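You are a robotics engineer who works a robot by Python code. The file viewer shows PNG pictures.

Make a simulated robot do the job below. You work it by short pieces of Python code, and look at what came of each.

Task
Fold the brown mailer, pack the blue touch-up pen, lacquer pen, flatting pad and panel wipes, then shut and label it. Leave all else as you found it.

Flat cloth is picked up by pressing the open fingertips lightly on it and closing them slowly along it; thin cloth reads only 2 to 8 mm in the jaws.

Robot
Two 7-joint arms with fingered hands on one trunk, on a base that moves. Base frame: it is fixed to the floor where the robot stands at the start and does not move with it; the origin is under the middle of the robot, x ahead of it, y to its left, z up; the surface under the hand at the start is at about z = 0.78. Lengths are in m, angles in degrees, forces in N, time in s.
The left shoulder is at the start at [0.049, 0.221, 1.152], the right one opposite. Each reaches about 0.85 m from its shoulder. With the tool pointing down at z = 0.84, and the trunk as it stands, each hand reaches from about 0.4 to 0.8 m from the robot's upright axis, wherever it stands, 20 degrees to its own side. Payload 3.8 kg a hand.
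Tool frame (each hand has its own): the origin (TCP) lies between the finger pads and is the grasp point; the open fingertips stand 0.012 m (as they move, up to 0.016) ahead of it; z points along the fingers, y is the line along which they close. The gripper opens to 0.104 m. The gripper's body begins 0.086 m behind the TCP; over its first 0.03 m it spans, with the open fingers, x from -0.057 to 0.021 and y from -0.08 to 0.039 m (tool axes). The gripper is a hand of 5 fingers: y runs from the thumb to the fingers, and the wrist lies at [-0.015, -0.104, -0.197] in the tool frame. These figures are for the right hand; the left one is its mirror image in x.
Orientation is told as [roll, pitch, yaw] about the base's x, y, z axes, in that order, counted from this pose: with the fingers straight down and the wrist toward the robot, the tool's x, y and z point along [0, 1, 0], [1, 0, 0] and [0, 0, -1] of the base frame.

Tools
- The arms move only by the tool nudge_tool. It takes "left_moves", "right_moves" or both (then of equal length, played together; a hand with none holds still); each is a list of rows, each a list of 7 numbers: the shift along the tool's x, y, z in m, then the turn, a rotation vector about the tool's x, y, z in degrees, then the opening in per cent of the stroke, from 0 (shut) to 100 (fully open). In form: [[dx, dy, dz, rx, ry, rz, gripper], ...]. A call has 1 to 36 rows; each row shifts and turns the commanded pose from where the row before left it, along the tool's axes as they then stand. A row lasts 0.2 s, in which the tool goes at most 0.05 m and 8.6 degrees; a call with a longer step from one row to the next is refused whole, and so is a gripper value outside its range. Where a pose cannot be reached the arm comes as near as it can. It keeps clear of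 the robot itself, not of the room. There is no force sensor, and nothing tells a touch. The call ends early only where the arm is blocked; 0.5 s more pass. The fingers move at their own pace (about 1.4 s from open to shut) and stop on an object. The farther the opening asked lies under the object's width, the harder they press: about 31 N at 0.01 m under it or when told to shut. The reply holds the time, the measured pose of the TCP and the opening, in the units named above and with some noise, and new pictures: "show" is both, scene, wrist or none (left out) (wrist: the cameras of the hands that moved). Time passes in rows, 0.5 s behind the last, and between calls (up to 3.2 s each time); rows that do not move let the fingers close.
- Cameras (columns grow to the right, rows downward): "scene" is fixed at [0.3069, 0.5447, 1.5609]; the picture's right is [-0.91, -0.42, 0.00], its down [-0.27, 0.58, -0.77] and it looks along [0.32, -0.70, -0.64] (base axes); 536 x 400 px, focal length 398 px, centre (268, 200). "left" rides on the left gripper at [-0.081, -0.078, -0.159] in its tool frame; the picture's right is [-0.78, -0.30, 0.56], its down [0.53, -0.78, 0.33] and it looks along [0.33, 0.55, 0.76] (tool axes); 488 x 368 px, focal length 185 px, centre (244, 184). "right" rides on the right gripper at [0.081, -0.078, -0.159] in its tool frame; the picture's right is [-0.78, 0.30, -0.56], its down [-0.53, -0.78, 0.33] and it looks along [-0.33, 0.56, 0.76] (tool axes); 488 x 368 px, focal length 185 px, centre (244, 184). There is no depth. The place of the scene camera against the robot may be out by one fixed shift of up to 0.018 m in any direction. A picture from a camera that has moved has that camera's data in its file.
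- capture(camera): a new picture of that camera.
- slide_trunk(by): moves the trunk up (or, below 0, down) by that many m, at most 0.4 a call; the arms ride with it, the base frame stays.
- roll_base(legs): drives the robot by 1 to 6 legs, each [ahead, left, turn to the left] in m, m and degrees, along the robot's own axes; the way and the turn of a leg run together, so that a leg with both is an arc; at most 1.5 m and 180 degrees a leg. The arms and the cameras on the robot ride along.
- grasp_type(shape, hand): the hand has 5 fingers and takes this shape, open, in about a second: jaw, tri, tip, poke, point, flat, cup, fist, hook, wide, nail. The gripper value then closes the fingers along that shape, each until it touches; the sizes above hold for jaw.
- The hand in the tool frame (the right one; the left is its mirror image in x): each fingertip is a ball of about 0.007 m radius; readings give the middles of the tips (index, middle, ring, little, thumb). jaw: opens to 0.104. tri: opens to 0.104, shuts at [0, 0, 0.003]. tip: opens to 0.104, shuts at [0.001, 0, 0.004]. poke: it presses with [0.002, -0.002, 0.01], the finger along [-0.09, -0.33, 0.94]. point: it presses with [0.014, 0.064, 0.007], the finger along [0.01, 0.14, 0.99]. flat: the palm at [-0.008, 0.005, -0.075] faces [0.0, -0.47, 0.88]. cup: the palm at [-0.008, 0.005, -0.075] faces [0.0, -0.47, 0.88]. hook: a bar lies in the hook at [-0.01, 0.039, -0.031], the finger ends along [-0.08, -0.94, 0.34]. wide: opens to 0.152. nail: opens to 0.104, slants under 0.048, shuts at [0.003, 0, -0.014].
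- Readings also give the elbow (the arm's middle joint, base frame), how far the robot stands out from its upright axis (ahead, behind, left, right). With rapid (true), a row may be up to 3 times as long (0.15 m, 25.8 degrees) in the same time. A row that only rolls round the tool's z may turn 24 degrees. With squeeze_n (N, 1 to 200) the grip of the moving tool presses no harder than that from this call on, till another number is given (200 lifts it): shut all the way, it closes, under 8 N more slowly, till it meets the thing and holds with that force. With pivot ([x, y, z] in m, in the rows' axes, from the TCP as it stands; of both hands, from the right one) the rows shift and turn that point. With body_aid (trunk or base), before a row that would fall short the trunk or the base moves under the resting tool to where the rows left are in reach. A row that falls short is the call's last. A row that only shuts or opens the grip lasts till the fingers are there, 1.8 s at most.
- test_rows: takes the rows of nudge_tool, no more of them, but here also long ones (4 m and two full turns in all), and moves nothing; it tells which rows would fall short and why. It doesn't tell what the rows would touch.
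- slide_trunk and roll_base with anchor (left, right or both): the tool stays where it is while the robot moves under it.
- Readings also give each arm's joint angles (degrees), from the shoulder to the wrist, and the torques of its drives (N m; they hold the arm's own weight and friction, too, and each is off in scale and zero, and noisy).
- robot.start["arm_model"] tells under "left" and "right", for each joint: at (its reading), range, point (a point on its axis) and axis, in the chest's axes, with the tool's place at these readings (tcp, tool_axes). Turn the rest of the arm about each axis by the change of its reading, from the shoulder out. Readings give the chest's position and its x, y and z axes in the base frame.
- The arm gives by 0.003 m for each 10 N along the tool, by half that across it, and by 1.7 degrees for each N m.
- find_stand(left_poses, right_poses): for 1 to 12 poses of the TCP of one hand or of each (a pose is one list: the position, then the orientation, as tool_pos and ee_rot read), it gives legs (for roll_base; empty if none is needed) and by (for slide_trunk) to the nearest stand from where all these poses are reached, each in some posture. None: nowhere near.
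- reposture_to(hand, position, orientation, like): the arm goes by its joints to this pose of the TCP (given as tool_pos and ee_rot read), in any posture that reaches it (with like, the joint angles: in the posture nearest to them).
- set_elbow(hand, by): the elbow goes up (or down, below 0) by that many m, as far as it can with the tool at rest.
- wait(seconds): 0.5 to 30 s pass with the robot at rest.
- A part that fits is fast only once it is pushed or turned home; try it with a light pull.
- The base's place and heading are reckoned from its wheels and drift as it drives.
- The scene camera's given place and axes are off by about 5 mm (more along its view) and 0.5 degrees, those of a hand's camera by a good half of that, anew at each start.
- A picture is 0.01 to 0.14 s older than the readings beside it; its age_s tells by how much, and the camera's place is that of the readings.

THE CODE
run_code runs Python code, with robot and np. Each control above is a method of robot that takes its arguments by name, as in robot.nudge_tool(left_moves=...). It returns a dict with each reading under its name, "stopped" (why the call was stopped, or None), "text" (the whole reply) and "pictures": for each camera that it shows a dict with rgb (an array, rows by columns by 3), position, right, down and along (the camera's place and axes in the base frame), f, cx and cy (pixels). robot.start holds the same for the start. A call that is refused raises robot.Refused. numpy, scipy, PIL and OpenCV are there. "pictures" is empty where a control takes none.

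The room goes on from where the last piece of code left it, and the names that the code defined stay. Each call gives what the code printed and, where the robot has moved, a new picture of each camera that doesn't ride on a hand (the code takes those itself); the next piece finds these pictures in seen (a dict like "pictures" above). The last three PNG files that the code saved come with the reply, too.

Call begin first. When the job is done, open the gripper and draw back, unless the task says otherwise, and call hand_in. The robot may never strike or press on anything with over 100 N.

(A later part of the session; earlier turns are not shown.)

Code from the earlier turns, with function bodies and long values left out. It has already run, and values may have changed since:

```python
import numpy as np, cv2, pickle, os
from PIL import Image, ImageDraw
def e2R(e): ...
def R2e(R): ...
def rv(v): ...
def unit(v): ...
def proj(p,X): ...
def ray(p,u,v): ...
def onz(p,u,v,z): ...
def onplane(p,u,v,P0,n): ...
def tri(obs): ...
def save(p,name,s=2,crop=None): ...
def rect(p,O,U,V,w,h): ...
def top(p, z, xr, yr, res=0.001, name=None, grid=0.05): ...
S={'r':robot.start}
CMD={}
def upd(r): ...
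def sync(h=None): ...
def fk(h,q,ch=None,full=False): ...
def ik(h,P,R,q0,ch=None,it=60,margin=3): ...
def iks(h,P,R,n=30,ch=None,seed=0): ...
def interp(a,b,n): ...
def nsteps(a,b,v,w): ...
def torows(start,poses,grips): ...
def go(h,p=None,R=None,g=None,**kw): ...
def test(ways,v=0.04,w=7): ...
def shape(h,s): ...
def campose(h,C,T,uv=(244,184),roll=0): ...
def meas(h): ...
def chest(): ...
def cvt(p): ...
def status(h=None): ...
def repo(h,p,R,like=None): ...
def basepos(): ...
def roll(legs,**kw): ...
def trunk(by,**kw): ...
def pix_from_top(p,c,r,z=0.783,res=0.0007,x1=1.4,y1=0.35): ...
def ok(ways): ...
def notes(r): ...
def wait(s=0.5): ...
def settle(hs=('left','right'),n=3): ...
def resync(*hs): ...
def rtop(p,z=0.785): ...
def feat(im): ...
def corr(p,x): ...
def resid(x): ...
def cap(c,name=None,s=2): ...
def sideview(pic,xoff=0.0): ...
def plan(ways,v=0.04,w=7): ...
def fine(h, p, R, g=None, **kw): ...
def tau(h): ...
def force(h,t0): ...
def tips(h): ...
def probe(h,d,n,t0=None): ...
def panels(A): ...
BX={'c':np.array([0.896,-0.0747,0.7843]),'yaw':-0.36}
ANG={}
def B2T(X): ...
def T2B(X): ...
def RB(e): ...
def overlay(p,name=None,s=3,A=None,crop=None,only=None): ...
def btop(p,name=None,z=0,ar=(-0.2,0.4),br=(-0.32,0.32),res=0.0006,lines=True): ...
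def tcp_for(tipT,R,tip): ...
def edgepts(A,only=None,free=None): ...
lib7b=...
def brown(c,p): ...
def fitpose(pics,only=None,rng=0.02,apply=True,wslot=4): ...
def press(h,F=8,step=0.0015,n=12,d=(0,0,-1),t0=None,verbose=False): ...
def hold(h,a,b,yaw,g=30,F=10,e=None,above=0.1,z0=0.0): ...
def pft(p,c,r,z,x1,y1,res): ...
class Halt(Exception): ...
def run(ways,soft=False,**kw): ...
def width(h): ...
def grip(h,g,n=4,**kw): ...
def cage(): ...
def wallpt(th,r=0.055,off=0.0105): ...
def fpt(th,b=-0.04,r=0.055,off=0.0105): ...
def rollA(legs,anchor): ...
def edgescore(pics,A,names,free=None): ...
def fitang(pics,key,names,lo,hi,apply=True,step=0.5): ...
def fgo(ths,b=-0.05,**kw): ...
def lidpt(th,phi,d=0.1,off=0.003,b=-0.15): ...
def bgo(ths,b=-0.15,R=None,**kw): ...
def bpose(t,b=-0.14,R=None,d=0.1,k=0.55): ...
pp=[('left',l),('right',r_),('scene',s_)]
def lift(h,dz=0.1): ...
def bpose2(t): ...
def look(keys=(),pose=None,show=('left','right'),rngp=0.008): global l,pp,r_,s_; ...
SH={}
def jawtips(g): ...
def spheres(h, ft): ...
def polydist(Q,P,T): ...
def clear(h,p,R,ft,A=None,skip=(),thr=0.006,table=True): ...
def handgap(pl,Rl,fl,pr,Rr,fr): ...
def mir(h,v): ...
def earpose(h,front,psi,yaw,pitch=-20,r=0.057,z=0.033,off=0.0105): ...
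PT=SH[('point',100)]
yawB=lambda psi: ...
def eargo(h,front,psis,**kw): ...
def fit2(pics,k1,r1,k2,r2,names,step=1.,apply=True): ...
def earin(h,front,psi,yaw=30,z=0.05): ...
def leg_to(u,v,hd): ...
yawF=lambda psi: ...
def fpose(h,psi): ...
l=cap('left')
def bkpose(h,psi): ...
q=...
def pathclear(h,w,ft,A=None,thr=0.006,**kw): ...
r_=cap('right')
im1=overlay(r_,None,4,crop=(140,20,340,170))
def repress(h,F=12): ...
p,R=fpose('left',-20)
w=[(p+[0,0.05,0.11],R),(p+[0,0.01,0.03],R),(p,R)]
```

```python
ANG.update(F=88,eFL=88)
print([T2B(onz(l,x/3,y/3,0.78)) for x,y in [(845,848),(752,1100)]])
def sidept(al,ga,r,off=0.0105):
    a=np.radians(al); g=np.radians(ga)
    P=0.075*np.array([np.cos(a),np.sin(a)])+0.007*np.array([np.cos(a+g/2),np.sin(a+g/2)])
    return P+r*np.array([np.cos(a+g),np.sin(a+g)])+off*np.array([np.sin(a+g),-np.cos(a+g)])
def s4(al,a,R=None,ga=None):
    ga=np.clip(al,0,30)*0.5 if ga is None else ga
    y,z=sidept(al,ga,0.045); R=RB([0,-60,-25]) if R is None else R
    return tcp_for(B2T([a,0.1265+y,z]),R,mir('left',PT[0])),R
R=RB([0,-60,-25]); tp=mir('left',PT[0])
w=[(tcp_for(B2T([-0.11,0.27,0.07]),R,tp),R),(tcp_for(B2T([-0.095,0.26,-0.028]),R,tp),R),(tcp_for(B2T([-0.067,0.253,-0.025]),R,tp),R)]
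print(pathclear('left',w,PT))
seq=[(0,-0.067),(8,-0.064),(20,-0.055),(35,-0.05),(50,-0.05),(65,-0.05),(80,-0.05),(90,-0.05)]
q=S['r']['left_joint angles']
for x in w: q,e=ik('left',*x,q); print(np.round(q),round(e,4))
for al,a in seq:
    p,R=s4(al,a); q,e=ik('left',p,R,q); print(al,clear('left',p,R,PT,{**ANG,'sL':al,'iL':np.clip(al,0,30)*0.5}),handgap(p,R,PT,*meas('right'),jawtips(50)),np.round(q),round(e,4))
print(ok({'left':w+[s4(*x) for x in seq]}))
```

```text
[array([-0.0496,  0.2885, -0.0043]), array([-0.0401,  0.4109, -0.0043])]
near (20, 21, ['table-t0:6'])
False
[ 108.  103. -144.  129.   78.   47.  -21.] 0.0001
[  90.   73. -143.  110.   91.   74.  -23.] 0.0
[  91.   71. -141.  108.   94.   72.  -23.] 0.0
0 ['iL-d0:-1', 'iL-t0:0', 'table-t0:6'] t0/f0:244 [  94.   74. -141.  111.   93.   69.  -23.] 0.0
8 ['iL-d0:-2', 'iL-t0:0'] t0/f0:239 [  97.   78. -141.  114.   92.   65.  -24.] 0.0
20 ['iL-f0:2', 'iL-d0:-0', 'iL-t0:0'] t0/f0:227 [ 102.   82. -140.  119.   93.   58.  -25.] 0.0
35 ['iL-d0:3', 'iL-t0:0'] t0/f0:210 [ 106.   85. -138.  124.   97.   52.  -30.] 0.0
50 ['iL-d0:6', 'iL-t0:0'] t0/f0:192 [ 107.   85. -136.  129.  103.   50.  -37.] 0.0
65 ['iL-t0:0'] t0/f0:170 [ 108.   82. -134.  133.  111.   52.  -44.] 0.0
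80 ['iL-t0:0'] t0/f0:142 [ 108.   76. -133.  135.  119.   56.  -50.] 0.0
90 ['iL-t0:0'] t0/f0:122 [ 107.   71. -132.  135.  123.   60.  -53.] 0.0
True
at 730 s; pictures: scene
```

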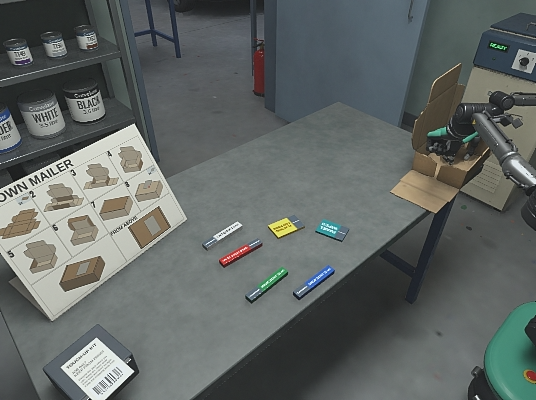

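```python
w[2]=(tcp_for(B2T([-0.065,0.253,-0.025]),R,tp),R)
run({'left':w[:2]}); fine('left',*w[2]); print(T2B(tips('left')[0]))
run({'left':[s4(al,a) for al,a in [(0,-0.065),(8,-0.06),(20,-0.05),(35,-0.045),(50,-0.045)]]},v=0.01)
look([('sL',['iL'],20,80)],None,('right',)); im1=overlay(r_,None,2)
run({'left':[s4(al,a) for al,a in [(60,-0.045),(70,-0.045),(80,-0.045),(88,-0.045)]]},v=0.01)
look([],None,()); fit2(pp,'sL',(70,95),'iL',(0,40),['iL'],step=2)
overlay(l,'l.png',2); Image.fromarray(np.hstack([im1,overlay(r_,None,2)])).save('r.png')
```

```text
left pos [ 0.3577 -0.3517  0.6997] rot [ -0.2 -60.1 -19.9] w 0.096 err [-0.1 -1.8 -2.2] 0.3deg q [ -17    8   18  110  130  -38 -114]
left at [ 0.389  -0.3549  0.7052] [ -0.2 -60.  -20. ] err [ 0.8 -0.5  0.3] q [ -12   11   16  108  130  -34 -112]
[-0.0639  0.2533 -0.0259]
left pos [ 0.4108 -0.3984  0.8286] rot [  0.1 -59.6 -20.6] w 0.096 err [-1.1  0.2 -1. ] 0.5deg q [-13  36   6 129 121  -3 -86]
sL [(53.0, 0.78), (40.0, 0.68), (42.5, 0.61)]
left pos [ 0.4179 -0.4777  0.858 ] rot [  0.1 -59.6 -20.6] w 0.096 err [-0.5 -0.9 -0. ] 0.5deg q [  2  49 -16 134 132  21 -94]
[(1.17, 88.0, 10.0), (1.15, 86.0, 14.0), (1.08, 90.0, 6.0), (1.05, 88.0, 12.0), (0.98, 92.0, 2.0)]
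at 743 s; pictures: scene, l.png, r.png
```

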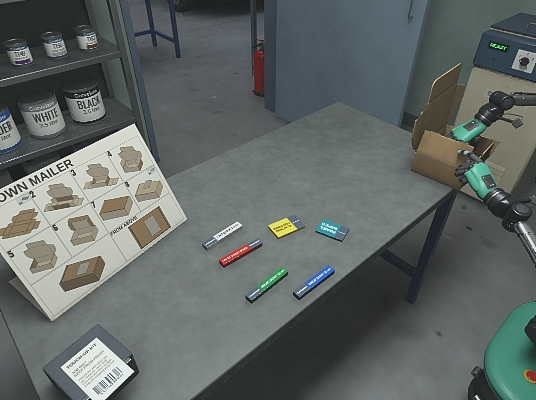

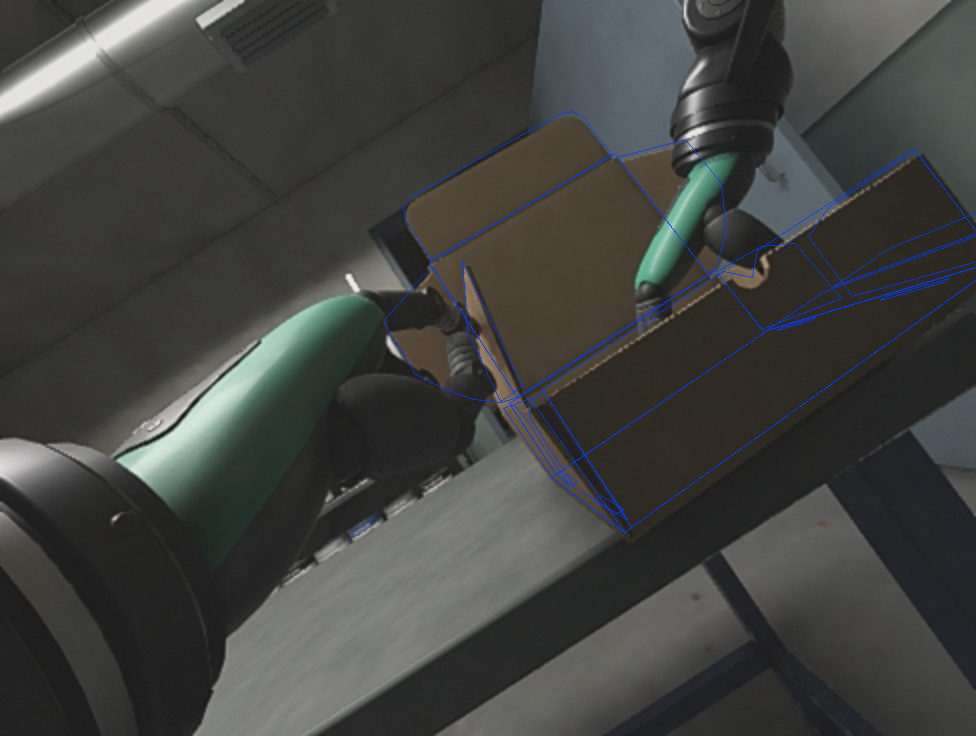

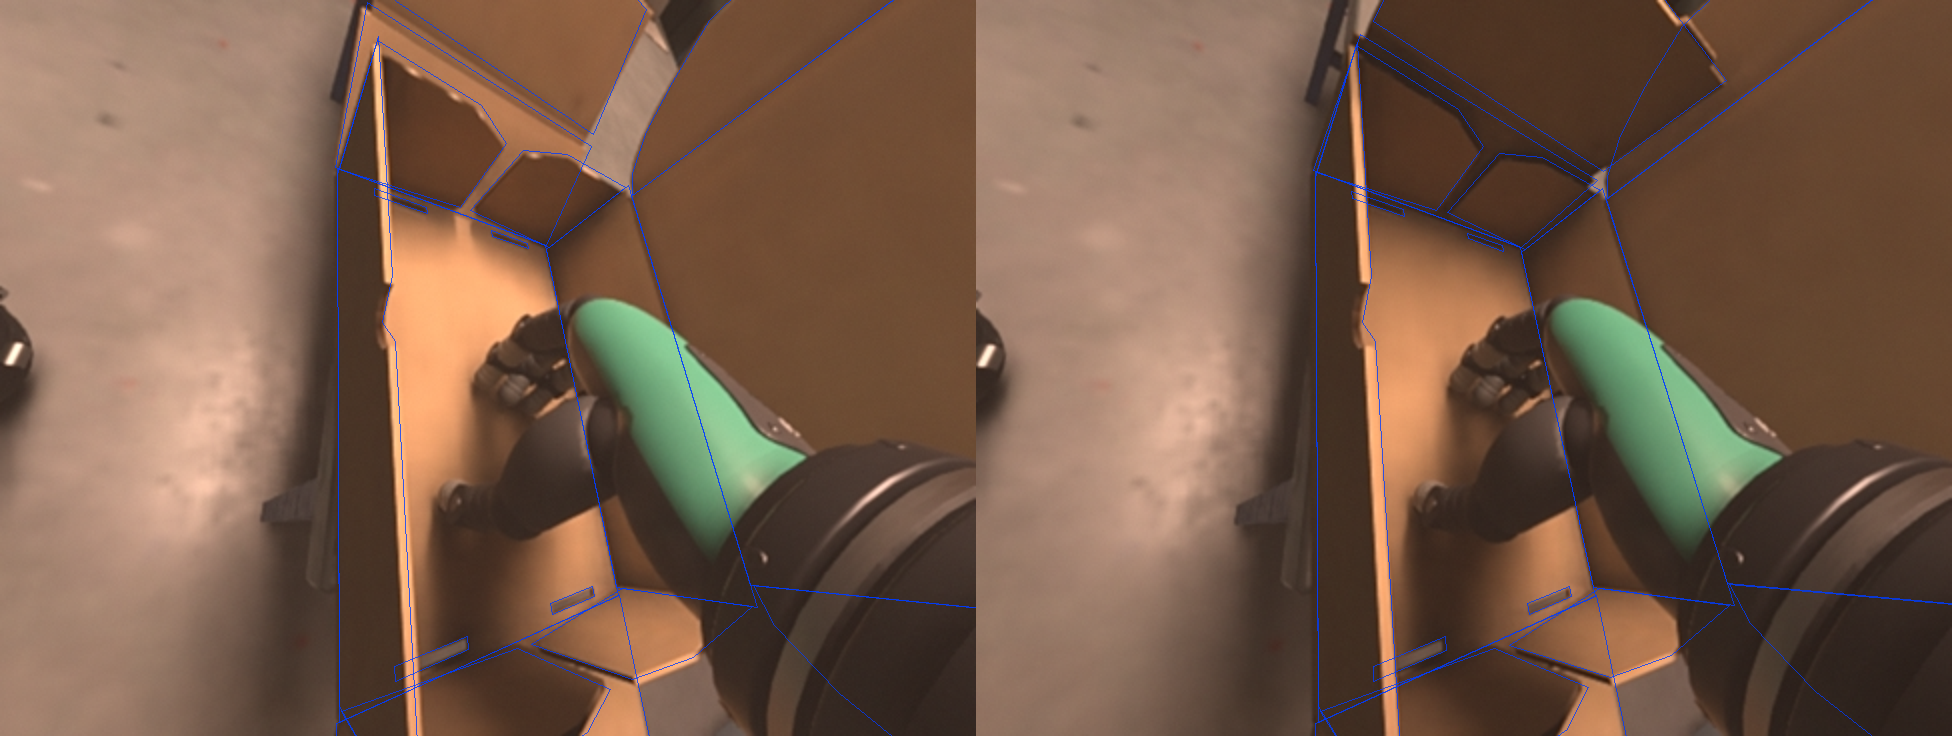

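```python
run({'left':[s4(90,-0.045,ga=25)]},v=0.008); wait(1)
run({'left':[s4(al,a) for al,a in [(80,-0.045),(65,-0.045),(50,-0.045),(35,-0.05)]]},v=0.012)
R=RB([0,-60,-25])
run({'left':[(tcp_for(B2T([-0.11,0.26,0.1]),R,tp),R),(tcp_for(B2T([-0.08,0.28,0.22]),RB([0,-20,-40]),tp),RB([0,-20,-40]))]})
look([],['slot'],()); fit2(pp,'sL',(30,80),'iL',(0,30),['iL'],step=2)
overlay(l,'l.png',2); overlay(r_,'r.png',2);
```

```text
left pos [ 0.4183 -0.49    0.8563] rot [ -0.  -59.6 -20.5] w 0.0 err [-1.2 -0.2 -0.6] 0.5deg q [  4  48 -20 134 132  23 -96]
left pos [ 0.4043 -0.3762  0.8043] rot [  0.2 -59.6 -20.9] w 0.0 err [-0.8 -0.2 -1.1] 0.6deg q [-14  26  12 125 119 -15 -90]
left pos [ 0.3564 -0.3085  0.982 ] rot [ -0.1 -19.7 -35.4] w 0.0 err [ 0.7 -1.1 -0.5] 0.3deg q [-46  75  82 127 109 -54 -14]
fit [ 0.5028 -0.6289  0.7843] 6.82 shift [ 5.1 -2.9  2.1] score 10/1
[(0.75, 54.0, 10.0), (0.75, 56.0, 6.0), (0.7, 58.0, 2.0), (0.69, 52.0, 28.0), (0.68, 52.0, 14.0)]
at 751 s; pictures: scene, l.png, r.png
```

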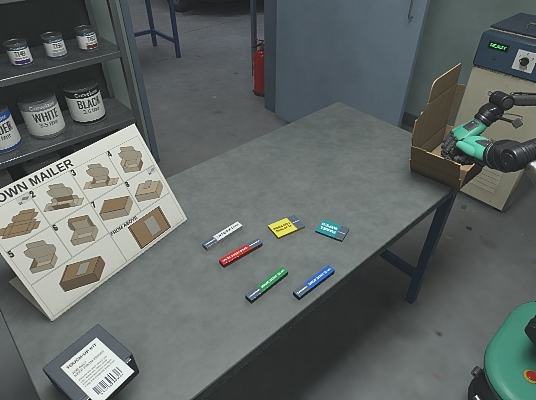

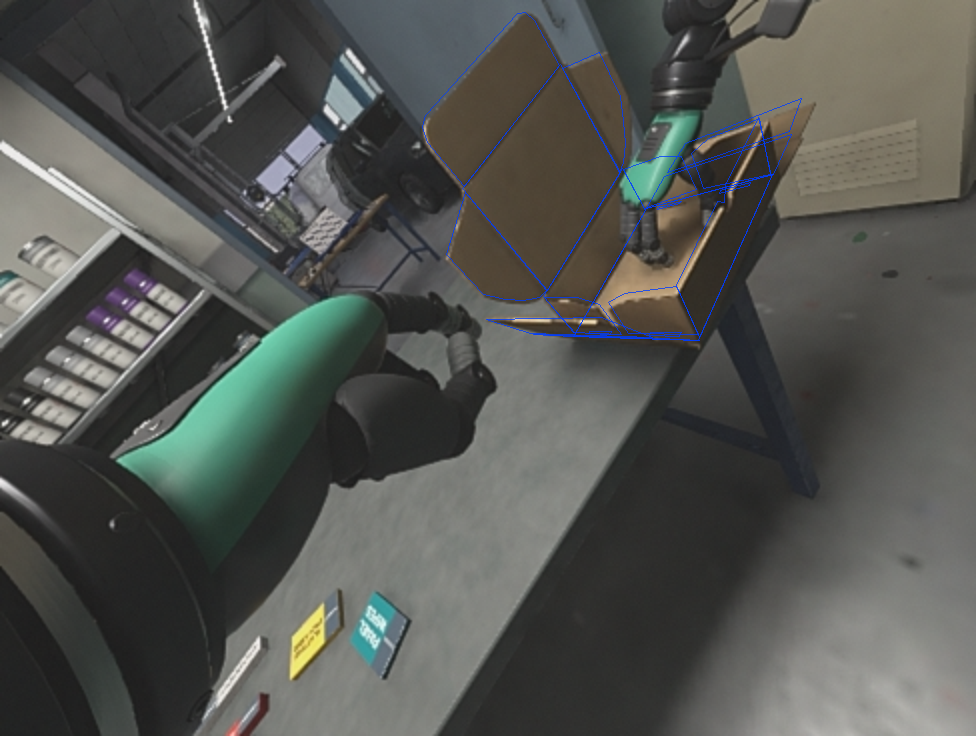

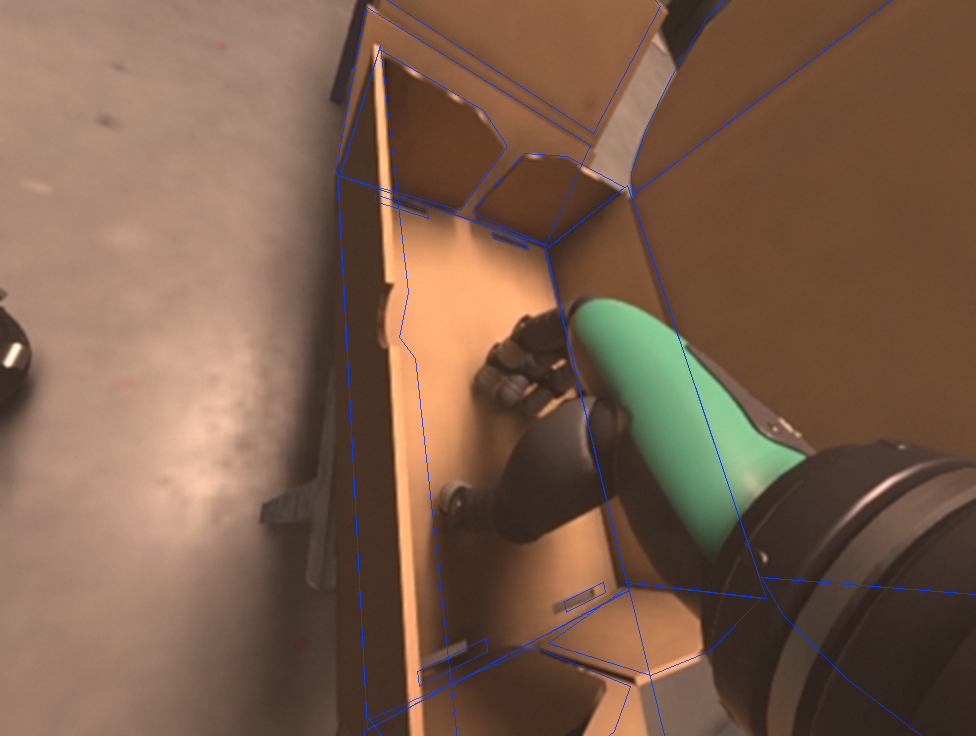

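```python
BX['c']=np.array([0.4977,-0.6259,0.7843]); BX['yaw']=4.8; ANG.update(sL=56,iL=6)
exec(lib7b.replace("if apply: BX","if apply and -sc(x,0.002)>=25: BX"))
lift('right',0.14)
go('right',B2T([-0.06,-0.24,0.18]),RB([0,-10,55]))
shape('left','jaw'); wait(1); sync()
rollA(leg_to(-0.05,-0.70,8),'both')
o=iks('left',B2T([-0.015,0.03,0.02]),RB([0,0,-62]),12); print([np.round(x[1]) for x in o[:3]])
print(test({'left':[(B2T([-0.05,0.12,0.19]),RB([0,0,-55])),(B2T([-0.015,0.03,0.13]),RB([0,0,-62])),(B2T([-0.015,0.03,0.01]),)]}))
def rollpose(h,al,ga,yaw=90,a0=-0.015,pitch=None,r=None,dy=0.0):
    s=1 if h=='left' else -1
    if pitch is None: pitch=np.interp(ga,[10,55,90,135,160,180],[-55,-50,-28,-2,3,0])
    if r is None: r=np.interp(ga,[0,90,135,180],[0.052,0.055,0.046,0.036])
    F=sidept(al,ga,r); F[0]+=dy; delta=np.interp(ga,[10,40,60,75],[0.07,0.035,0.01,0])
    span=0.118 if al<89 else min(0.118,(0.0105+dy+delta-F[0])/np.cos(np.radians(pitch)))
    g=float(np.clip((span-0.014)/0.104*100,0,100)); ft=jawtips(g); tipm=np.array([0,(ft[0,1]+ft[1,1])/2,0.004])
    R=RB([0,pitch,-s*yaw]); return tcp_for(B2T([a0,s*(0.1265+F[0]),F[1]]),R,tipm),R,g
seqA=[(-14,0,55),(0,2,55),(15,6,60),(30,10,65),(45,10,72),(60,10,80),(75,10,86),(90,10,90)]
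seqB=[25,40,55,65,75,90,105,120,135,147,158,168,180]
q=S['r']['right_joint angles']; Hp,HR=B2T([-0.015,0.03,0.011]),RB([0,0,-62]); print(clear('left',Hp,HR,jawtips(50),thr=0.01))
for al,ga,yw in seqA+[(90,g,90) for g in seqB]:
    p,R,g=rollpose('right',al,ga,yw); q,e=ik('right',p,R,q); th=T2B(p+R@jawtips(g)[4])
    print(al,ga,round(g),np.round(th,3),clear('right',p,R,jawtips(g),{**ANG,'sR':max(al,-4),'iR':ga},thr=0.003),handgap(Hp,HR,jawtips(50),p,R,jawtips(g)),np.round(q),round(e,4))
```

```text
right pos [ 0.4588 -0.8718  0.9639] rot [  0.1 -10.2  59.7] w 0.0528 err [ 0.8 -1.7 -0.4] 0.2deg q [ 97  69 -64  95 115 -69 -35]
left moved [-0.5  0.8  0.5]
right moved [-0.7  1.9 -0.2]
base [-0.0478 -0.704   8.    ] stopped None []
[array([-61., 140.,  66., 103., 103., -37.,  -9.]), array([  42.,  -20.,   -1.,  103.,   15., -110.,  -50.]), array([  42.,  -20.,   -1.,  103.,   14., -110.,  -50.])]
every row is in reach
left fingertips at the last pose, as now bent (base frame): [[0.218, -0.792, 0.792], [0.235, -0.792, 0.792], [0.252, -0.79, 0.796], [0.266, -0.784, 0.815], [0.203, -0.677, 0.794]]
['base-t0:0', 'base-t1:-0', 'base-t2:2', 'base-t4:1', 'table-t1:4']
-14 0 100 [-0.055 -0.311 -0.136] ['iR-f1:1'] d0/t0:240 [ 134.  115. -144.  115.  161.  -38. -107.] 0.1272
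0 2 100 [-0.055 -0.318 -0.102] ['iR-f0:-4', 'iR-d0:-6', 'iR-t0:-1', 'iR-d1:-7', 'iR-t1:1', 'iR-t2:-2'] f0/t0:240 [ 137.  116. -144.  115.  161.  -40. -105.] 0.1049
15 6 100 [-0.05  -0.318 -0.063] ['iR-f0:2', 'iR-d0:-1', 'iR-t0:-1', 'iR-d1:-4', 'iR-t1:3'] f0/t0:231 [ 141.  114. -144.  113.  161.  -44. -102.] 0.0891
30 10 100 [-0.045 -0.307 -0.027] ['iR-t0:-1'] f0/t0:217 [ 145.  112. -144.  113.  161.  -47.  -98.] 0.0805
45 10 100 [-0.037 -0.289  0.002] ['iR-t0:-1'] f0/t0:200 [ 148.  108. -144.  113.  161.  -50.  -95.] 0.0854
60 10 100 [-0.028 -0.263  0.023] ['iR-t0:-0', 'iR-t1:3'] f0/t0:180 [ 150.  104. -144.  115.  161.  -52.  -93.] 0.1008
75 10 100 [-0.02  -0.231  0.037] ['iR-t0:1', 'iR-t1:2'] f0/t1:153 [ 151.  100. -144.  117.  161.  -52.  -91.] 0.118
90 10 100 [-0.016 -0.197  0.042] ['iR-t0:1', 'iR-t1:1'] f0/t1:121 [ 151.   97. -144.  120.  161.  -49.  -90.] 0.1349
90 25 100 [-0.015 -0.184  0.042] ['iR-t0:2', 'iR-t1:1'] f0/t1:106 [ 151.   94. -144.  121.  161.  -46.  -89.] 0.1336
90 40 100 [-0.015 -0.173  0.04 ] ['iR-t0:2', 'iR-t1:1'] f0/t1:91 [ 150.   91. -144.  122.  161.  -43.  -89.] 0.1331
90 55 88 [-0.015 -0.154  0.042] ['iR-t0:2', 'iR-t1:0'] f0/t1:77 [ 149.   88. -144.  123.  161.  -40.  -89.] 0.1332
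90 65 74 [-0.015 -0.144  0.053] ['iR-t0:1', 'iR-t1:0'] f0/t1:67 [ 74.  61. -67.  93. 157. -57. -89.] 0.0
90 75 65 [-0.015 -0.137  0.057] ['eFR-t4:2', 'sR-t4:1', 'iR-t0:1', 'iR-t1:0'] f0/t1:59 [ 79.  60. -70.  95. 150. -55. -82.] 0.0
90 90 63 [-0.015 -0.137  0.055] ['eFR-t4:1', 'sR-t4:0', 'iR-t0:1', 'iR-t1:0'] f0/t1:49 [ 86.  59. -75.  96. 139. -55. -72.] 0.0
90 105 57 [-0.015 -0.137  0.053] ['eFR-t4:1', 'sR-t4:0', 'iR-t0:1', 'iR-t1:-0'] f0/t1:46 [ 91.  58. -79.  97. 131. -56. -63.] 0.0
90 120 49 [-0.015 -0.137  0.052] ['eFR-t4:1', 'sR-t4:0', 'iR-t0:1', 'iR-t1:-0', 'iR-t2:3'] f1/t2:47 [ 97.  55. -83.  98. 122. -59. -55.] 0.0
90 135 41 [-0.015 -0.136  0.051] ['eFR-t4:1', 'sR-t4:-0', 'iR-t0:1', 'iR-t1:-0', 'iR-t2:2'] f0/f1:43 [101.  52. -86.  98. 115. -62. -48.] 0.0
90 147 34 [-0.015 -0.135  0.048] ['eFR-t4:-1', 'sR-t4:-2', 'iR-t0:1', 'iR-t1:-0', 'iR-t2:2'] f0/f1:43 [102.  51. -88.  98. 114. -63. -47.] 0.0
90 158 27 [-0.014 -0.133  0.046] ['eFR-t4:-3', 'sR-t4:-3', 'iR-t0:1', 'iR-t1:-0', 'iR-t2:2'] f0/f1:45 [103.  51. -88.  98. 112. -64. -46.] 0.0003
90 168 21 [-0.014 -0.131  0.043] ['eFR-t4:-4', 'sR-d4:3', 'sR-t4:-5', 'iR-t0:1', 'iR-t1:-0', 'iR-t2:2'] f0/f1:50 [102.  52. -88.  98. 113. -64. -47.] 0.0001
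90 180 13 [-0.014 -0.129  0.042] ['eFR-t4:-6', 'sR-d4:2', 'sR-t4:-7', 'iR-t0:1', 'iR-t1:0', 'iR-t2:1', 'iR-t4:3'] f0/f1:57 [101.  53. -88.  98. 114. -63. -49.] 0.0
at 761 s; pictures: scene
```

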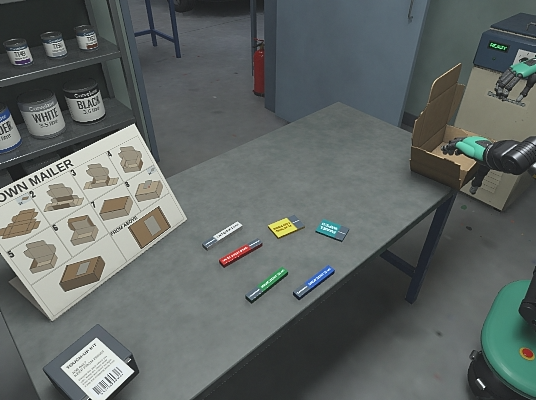

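```python
SH[('jaw',0)]=np.array([[0.006,0.007,0.004],[-0.011,0.007,0.004],[-0.027,0.008,0],[-0.042,0.01,-0.012],[0,-0.008,0.003]])
go('left',B2T([-0.10,0.22,0.24]),RB([0,0,-45]),50)
repo('left',B2T([-0.08,0.16,0.24]),RB([0,0,-50]),like=[90,50,-60,100,90,-80,-20])
go('left',None,None,50,squeeze_n=25,quiet=True)
hold('left',-0.015,0.03,-62,g=50,F=14,above=0.17)
shape('right','point'); wait(1); sync('right')
look([],['slot'],('left',))
R=RB([0,-60,25]); tp=PT[0]
def s4r(al,a,ga=None):
    ga=np.clip(al,0,30)*0.4 if ga is None else ga
    y,z=sidept(al,ga,0.045); return tcp_for(B2T([a,-0.1265-y,z]),R,tp),R
w=[(tcp_for(B2T([-0.10,-0.30,0.12]),RB([0,-35,35]),tp),RB([0,-35,35])),(tcp_for(B2T([-0.11,-0.26,-0.04]),R,tp),R),(tcp_for(B2T([-0.055,-0.253,-0.04]),R,tp),R)]
print(pathclear('right',w,PT,{**ANG,'sR':-4}),ok({'right':w+[s4r(al,-0.048) for al in [0,30,60,90]]}))
```

```text
left pos [ 0.3796 -0.4146  1.0265] rot [ -0.2   0.  -40.3] w 0.0506 err [0.  0.5 2.2] 0.2deg q [-38 103  82 117 114 -74  -5]
left pos [ 0.4036 -0.4729  1.0238] rot [  0.    0.  -45.2] w 0.0516 err [-1.   0.3 -0.5] 0.0deg q [105  63 -57 114 103 -82   1]
left at [ 0.4785 -0.5955  0.8062] [  0.1   0.1 -57.2] err [-1.7  1.8 -0.1] q [ 85  42 -73 103  81 -60  -8]
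left pressed cmd [ 0.4785 -0.5955  0.7852] meas [ 0.4801 -0.5979  0.7949] F [  0.3  -1.1 -16. ] steps 8
fit [ 0.4958 -0.6261  0.7843] 4.9 shift [-1.9 -0.2  0.1] score 16/1
True True
at 781 s; pictures: scene, l.png
```

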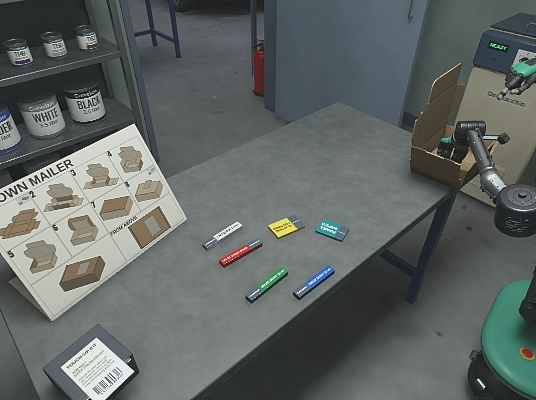

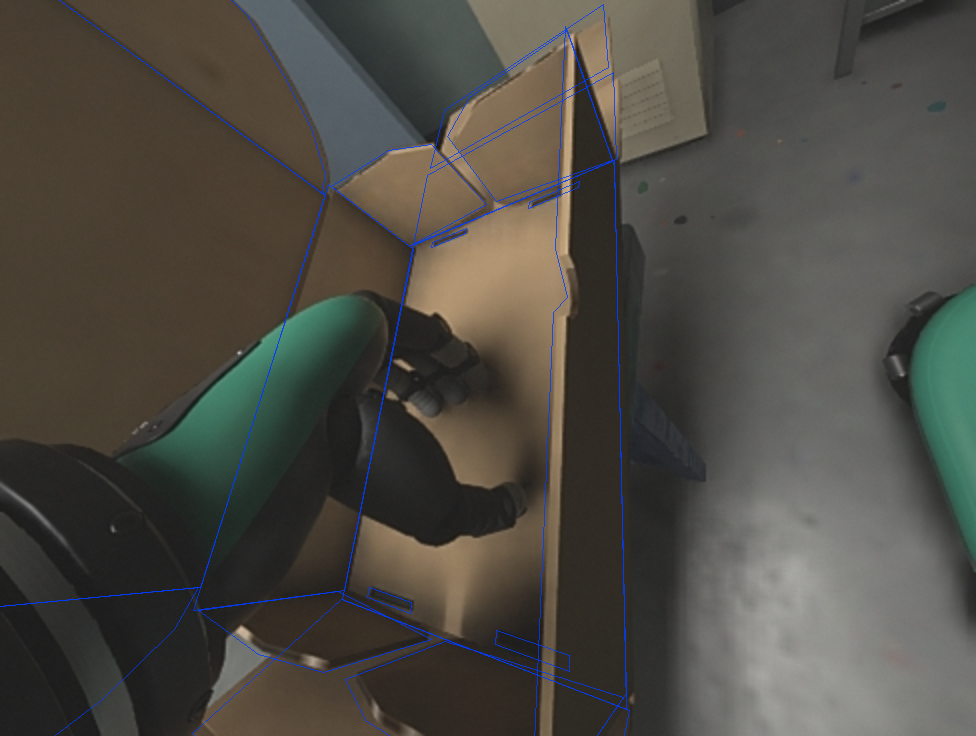

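```python
BX['c']=np.array([0.4963,-0.6261,0.7843])
run({'right':w[:2]}); fine('right',*w[2])
run({'right':[s4r(al,-0.048) for al in [0,10,20,35,50,60,70,80,88]]},v=0.01)
look([],None,()); fit2(pp,'sR',(70,95),'iR',(0,40),['iR'],step=2); im1=overlay(l,None,2)
run({'right':[s4r(90,-0.048,25)]},v=0.008); wait(1)
run({'right':[s4r(al,-0.048) for al in [80,65,50,35]]},v=0.012)
run({'right':[(tcp_for(B2T([-0.11,-0.27,0.1]),R,tp),R),(tcp_for(B2T([-0.08,-0.30,0.2]),RB([0,-25,55]),tp),RB([0,-25,55]))]})
look([],['slot'],()); fit2(pp,'sR',(30,80),'iR',(0,30),['iR'],step=2)
Image.fromarray(np.hstack([im1,overlay(l,None,2)])).save('l.png'); overlay(r_,'r.png',2);
```

```text
right pos [ 0.3902 -0.9219  0.6901] rot [ -0.1 -60.2  29.9] w 0.0961 err [-0.2  0.6  0.2] 0.2deg q [ -22   -3   28  111  124  -53 -112]
right at [ 0.4453 -0.9099  0.6902] [ -0.2 -60.2  29.9] err [0.7 1.  0.3] q [ -17    9   19  106  133  -42 -116]
right pos [ 0.4404 -0.7893  0.8559] rot [  0.7 -59.7  29.1] w 0.0001 err [ 0.4 -0.1 -2.1] 0.5deg q [-19  42  -2 142 124  11 -92]
[(0.83, 92.0, 2.0), (0.82, 86.0, 14.0), (0.8, 86.0, 12.0), (0.8, 80.0, 10.0), (0.79, 92.0, 0.0)]
right pos [ 0.4386 -0.7746  0.8559] rot [  0.7 -59.6  29.1] w 0.0001 err [-0.1 -1.1 -1. ] 0.5deg q [-16  43  -7 142 124  14 -94]
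right pos [ 0.4486 -0.889   0.8026] rot [  0.4 -59.7  29.3] w 0.096 err [ 0.2  0.2 -0.6] 0.4deg q [-23  20  19 128 125 -24 -96]
right pos [ 0.4276 -0.9887  0.9555] rot [  0.3 -24.8  60.1] w 0.096 err [ 1.5 -0.6 -2. ] 0.5deg q [-43  69  73 116 131 -64 -50]
fit [ 0.5049 -0.6267  0.7843] 1.9 shift [ 8.6 -0.6 -2.9] score 11/1
[(0.81, 54.0, 12.0), (0.8, 56.0, 8.0), (0.79, 58.0, 4.0), (0.79, 58.0, 0.0), (0.79, 60.0, 0.0)]
at 802 s; pictures: scene, l.png, r.png
```

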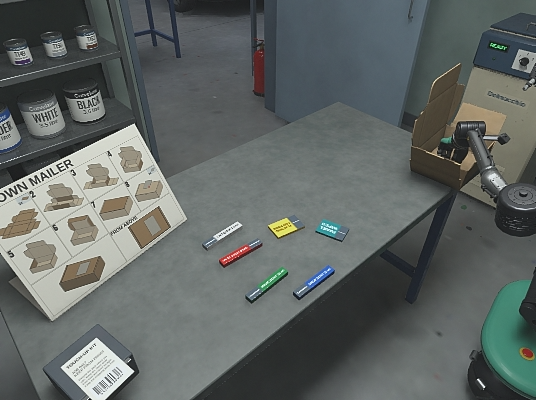

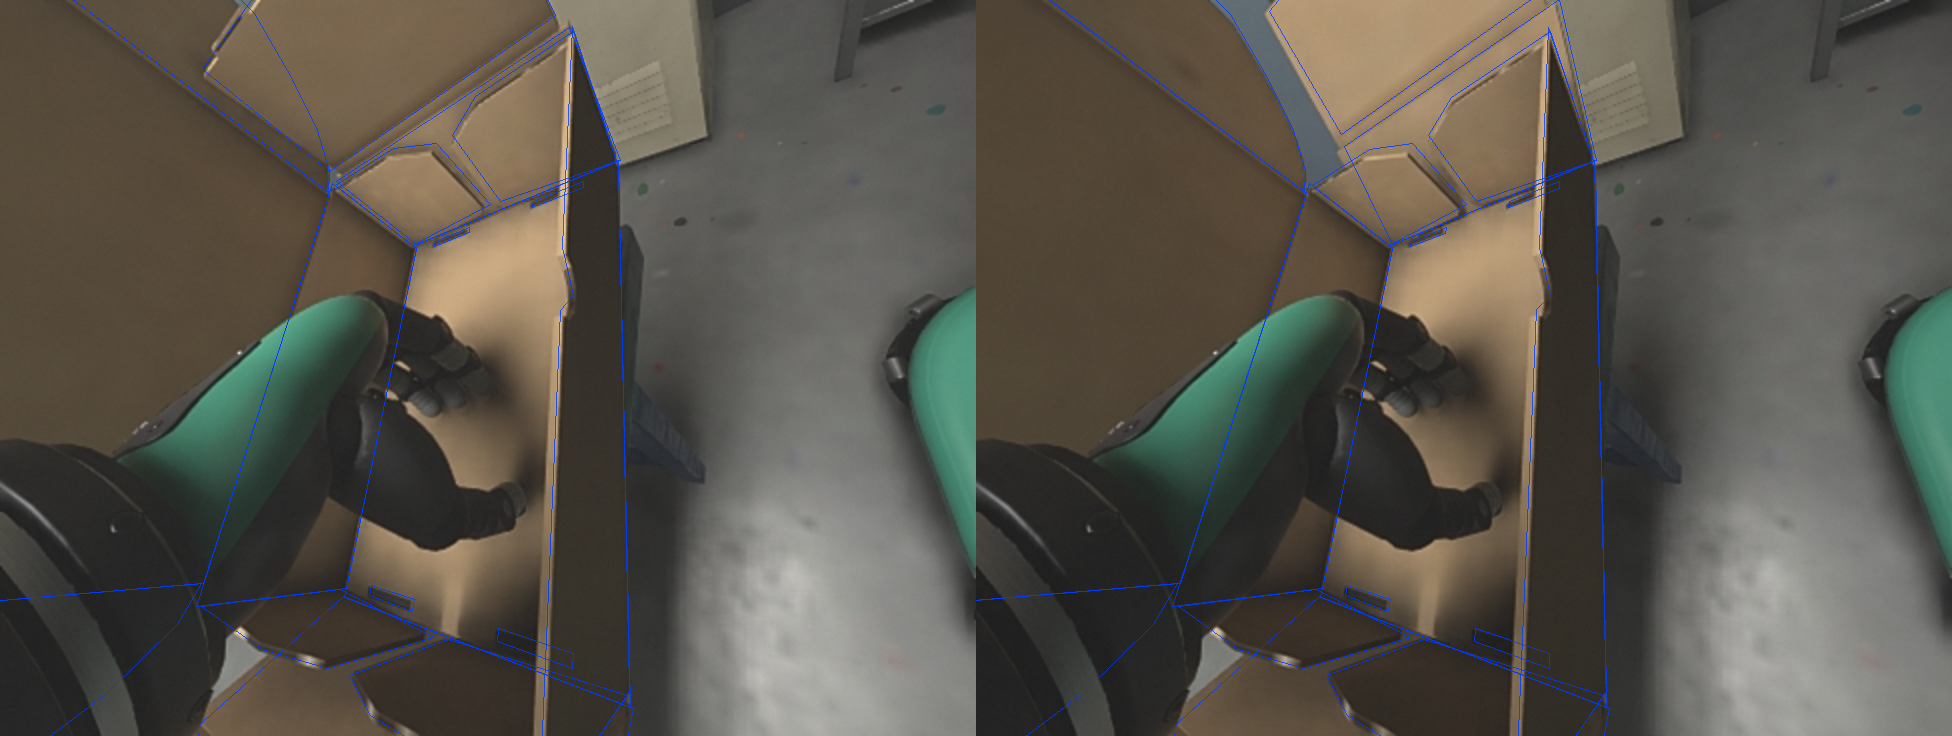

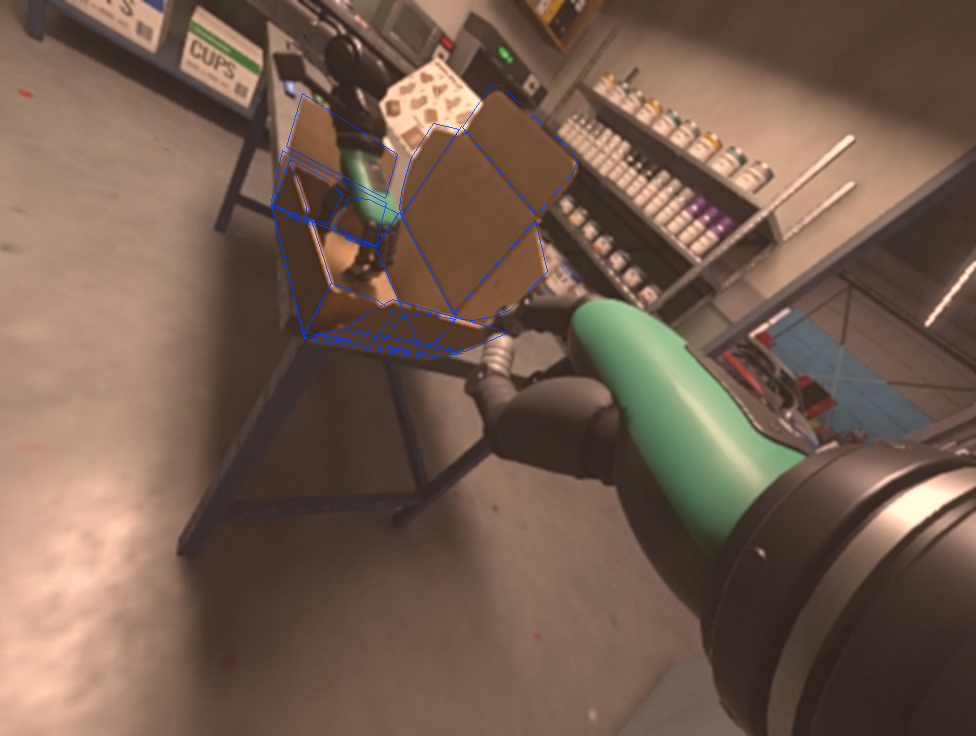

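```python
import inspect
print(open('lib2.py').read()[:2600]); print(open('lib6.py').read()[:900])
status(); print(ANG,BX,basepos(),chest())
look(show=('left','right','scene'))
```

```text
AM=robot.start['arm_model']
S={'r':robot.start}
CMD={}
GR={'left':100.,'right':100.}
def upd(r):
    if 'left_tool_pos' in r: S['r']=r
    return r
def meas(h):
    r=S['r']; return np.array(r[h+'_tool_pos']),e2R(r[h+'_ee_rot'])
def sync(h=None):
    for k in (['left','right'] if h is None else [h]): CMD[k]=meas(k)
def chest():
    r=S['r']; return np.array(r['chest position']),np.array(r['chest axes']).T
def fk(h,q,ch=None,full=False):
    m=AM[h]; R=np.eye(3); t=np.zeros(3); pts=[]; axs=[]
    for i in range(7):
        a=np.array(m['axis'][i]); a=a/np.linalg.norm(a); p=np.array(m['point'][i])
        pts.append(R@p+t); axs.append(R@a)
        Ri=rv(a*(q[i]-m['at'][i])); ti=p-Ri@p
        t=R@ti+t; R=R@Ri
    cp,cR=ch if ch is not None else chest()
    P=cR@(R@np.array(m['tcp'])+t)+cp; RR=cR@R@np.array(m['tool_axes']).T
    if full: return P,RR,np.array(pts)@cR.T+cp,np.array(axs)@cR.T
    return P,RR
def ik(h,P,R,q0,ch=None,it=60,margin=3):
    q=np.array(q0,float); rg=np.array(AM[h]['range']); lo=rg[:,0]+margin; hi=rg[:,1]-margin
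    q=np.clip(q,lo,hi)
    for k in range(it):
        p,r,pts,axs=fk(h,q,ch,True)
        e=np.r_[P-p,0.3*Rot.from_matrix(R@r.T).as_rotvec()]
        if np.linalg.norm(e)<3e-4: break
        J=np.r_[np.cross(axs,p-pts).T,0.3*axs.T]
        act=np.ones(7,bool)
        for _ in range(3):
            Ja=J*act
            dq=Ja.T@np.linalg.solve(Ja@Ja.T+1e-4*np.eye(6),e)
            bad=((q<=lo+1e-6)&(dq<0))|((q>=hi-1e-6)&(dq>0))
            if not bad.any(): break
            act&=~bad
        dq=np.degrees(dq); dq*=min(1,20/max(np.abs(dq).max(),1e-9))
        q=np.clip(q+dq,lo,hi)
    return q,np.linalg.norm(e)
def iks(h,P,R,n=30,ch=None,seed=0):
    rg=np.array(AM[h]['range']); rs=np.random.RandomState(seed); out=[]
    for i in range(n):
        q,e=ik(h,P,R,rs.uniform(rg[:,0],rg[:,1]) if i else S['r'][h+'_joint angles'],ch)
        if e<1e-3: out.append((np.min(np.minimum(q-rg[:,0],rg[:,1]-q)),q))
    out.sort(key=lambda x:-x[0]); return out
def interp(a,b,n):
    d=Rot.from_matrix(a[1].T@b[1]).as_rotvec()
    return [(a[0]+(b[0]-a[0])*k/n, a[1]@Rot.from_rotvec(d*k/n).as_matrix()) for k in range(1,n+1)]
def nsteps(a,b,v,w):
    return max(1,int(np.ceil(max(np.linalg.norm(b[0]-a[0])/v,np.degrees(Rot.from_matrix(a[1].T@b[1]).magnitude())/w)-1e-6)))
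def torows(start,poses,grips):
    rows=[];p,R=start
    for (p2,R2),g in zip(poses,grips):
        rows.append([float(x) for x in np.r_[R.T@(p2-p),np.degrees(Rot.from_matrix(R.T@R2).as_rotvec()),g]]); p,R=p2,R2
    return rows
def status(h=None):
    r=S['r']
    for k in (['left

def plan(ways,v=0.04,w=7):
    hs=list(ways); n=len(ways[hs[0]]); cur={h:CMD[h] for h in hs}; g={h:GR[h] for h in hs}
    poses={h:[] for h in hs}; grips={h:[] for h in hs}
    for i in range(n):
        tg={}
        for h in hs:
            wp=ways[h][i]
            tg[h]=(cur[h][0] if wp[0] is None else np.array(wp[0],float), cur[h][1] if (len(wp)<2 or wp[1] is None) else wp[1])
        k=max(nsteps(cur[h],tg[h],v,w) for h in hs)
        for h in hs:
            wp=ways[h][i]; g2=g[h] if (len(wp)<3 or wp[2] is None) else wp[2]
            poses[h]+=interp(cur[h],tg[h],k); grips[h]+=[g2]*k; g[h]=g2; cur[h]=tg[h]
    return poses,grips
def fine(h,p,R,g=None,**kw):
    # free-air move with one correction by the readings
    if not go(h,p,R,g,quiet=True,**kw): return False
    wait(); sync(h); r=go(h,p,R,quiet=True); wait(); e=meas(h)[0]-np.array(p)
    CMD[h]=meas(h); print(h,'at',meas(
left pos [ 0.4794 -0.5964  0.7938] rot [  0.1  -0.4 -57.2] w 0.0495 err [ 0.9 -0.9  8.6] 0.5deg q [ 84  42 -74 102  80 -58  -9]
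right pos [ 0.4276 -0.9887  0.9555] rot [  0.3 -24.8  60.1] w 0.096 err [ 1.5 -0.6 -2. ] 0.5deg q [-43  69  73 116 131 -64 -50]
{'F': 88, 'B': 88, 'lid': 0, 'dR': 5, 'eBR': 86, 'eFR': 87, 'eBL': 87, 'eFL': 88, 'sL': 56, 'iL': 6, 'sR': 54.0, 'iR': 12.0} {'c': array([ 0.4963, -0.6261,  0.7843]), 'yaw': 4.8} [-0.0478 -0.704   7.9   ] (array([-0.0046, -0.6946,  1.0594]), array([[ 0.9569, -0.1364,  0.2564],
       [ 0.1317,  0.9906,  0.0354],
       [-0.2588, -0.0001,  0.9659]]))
at 802 s; pictures: l.png, r.png, s.png
```

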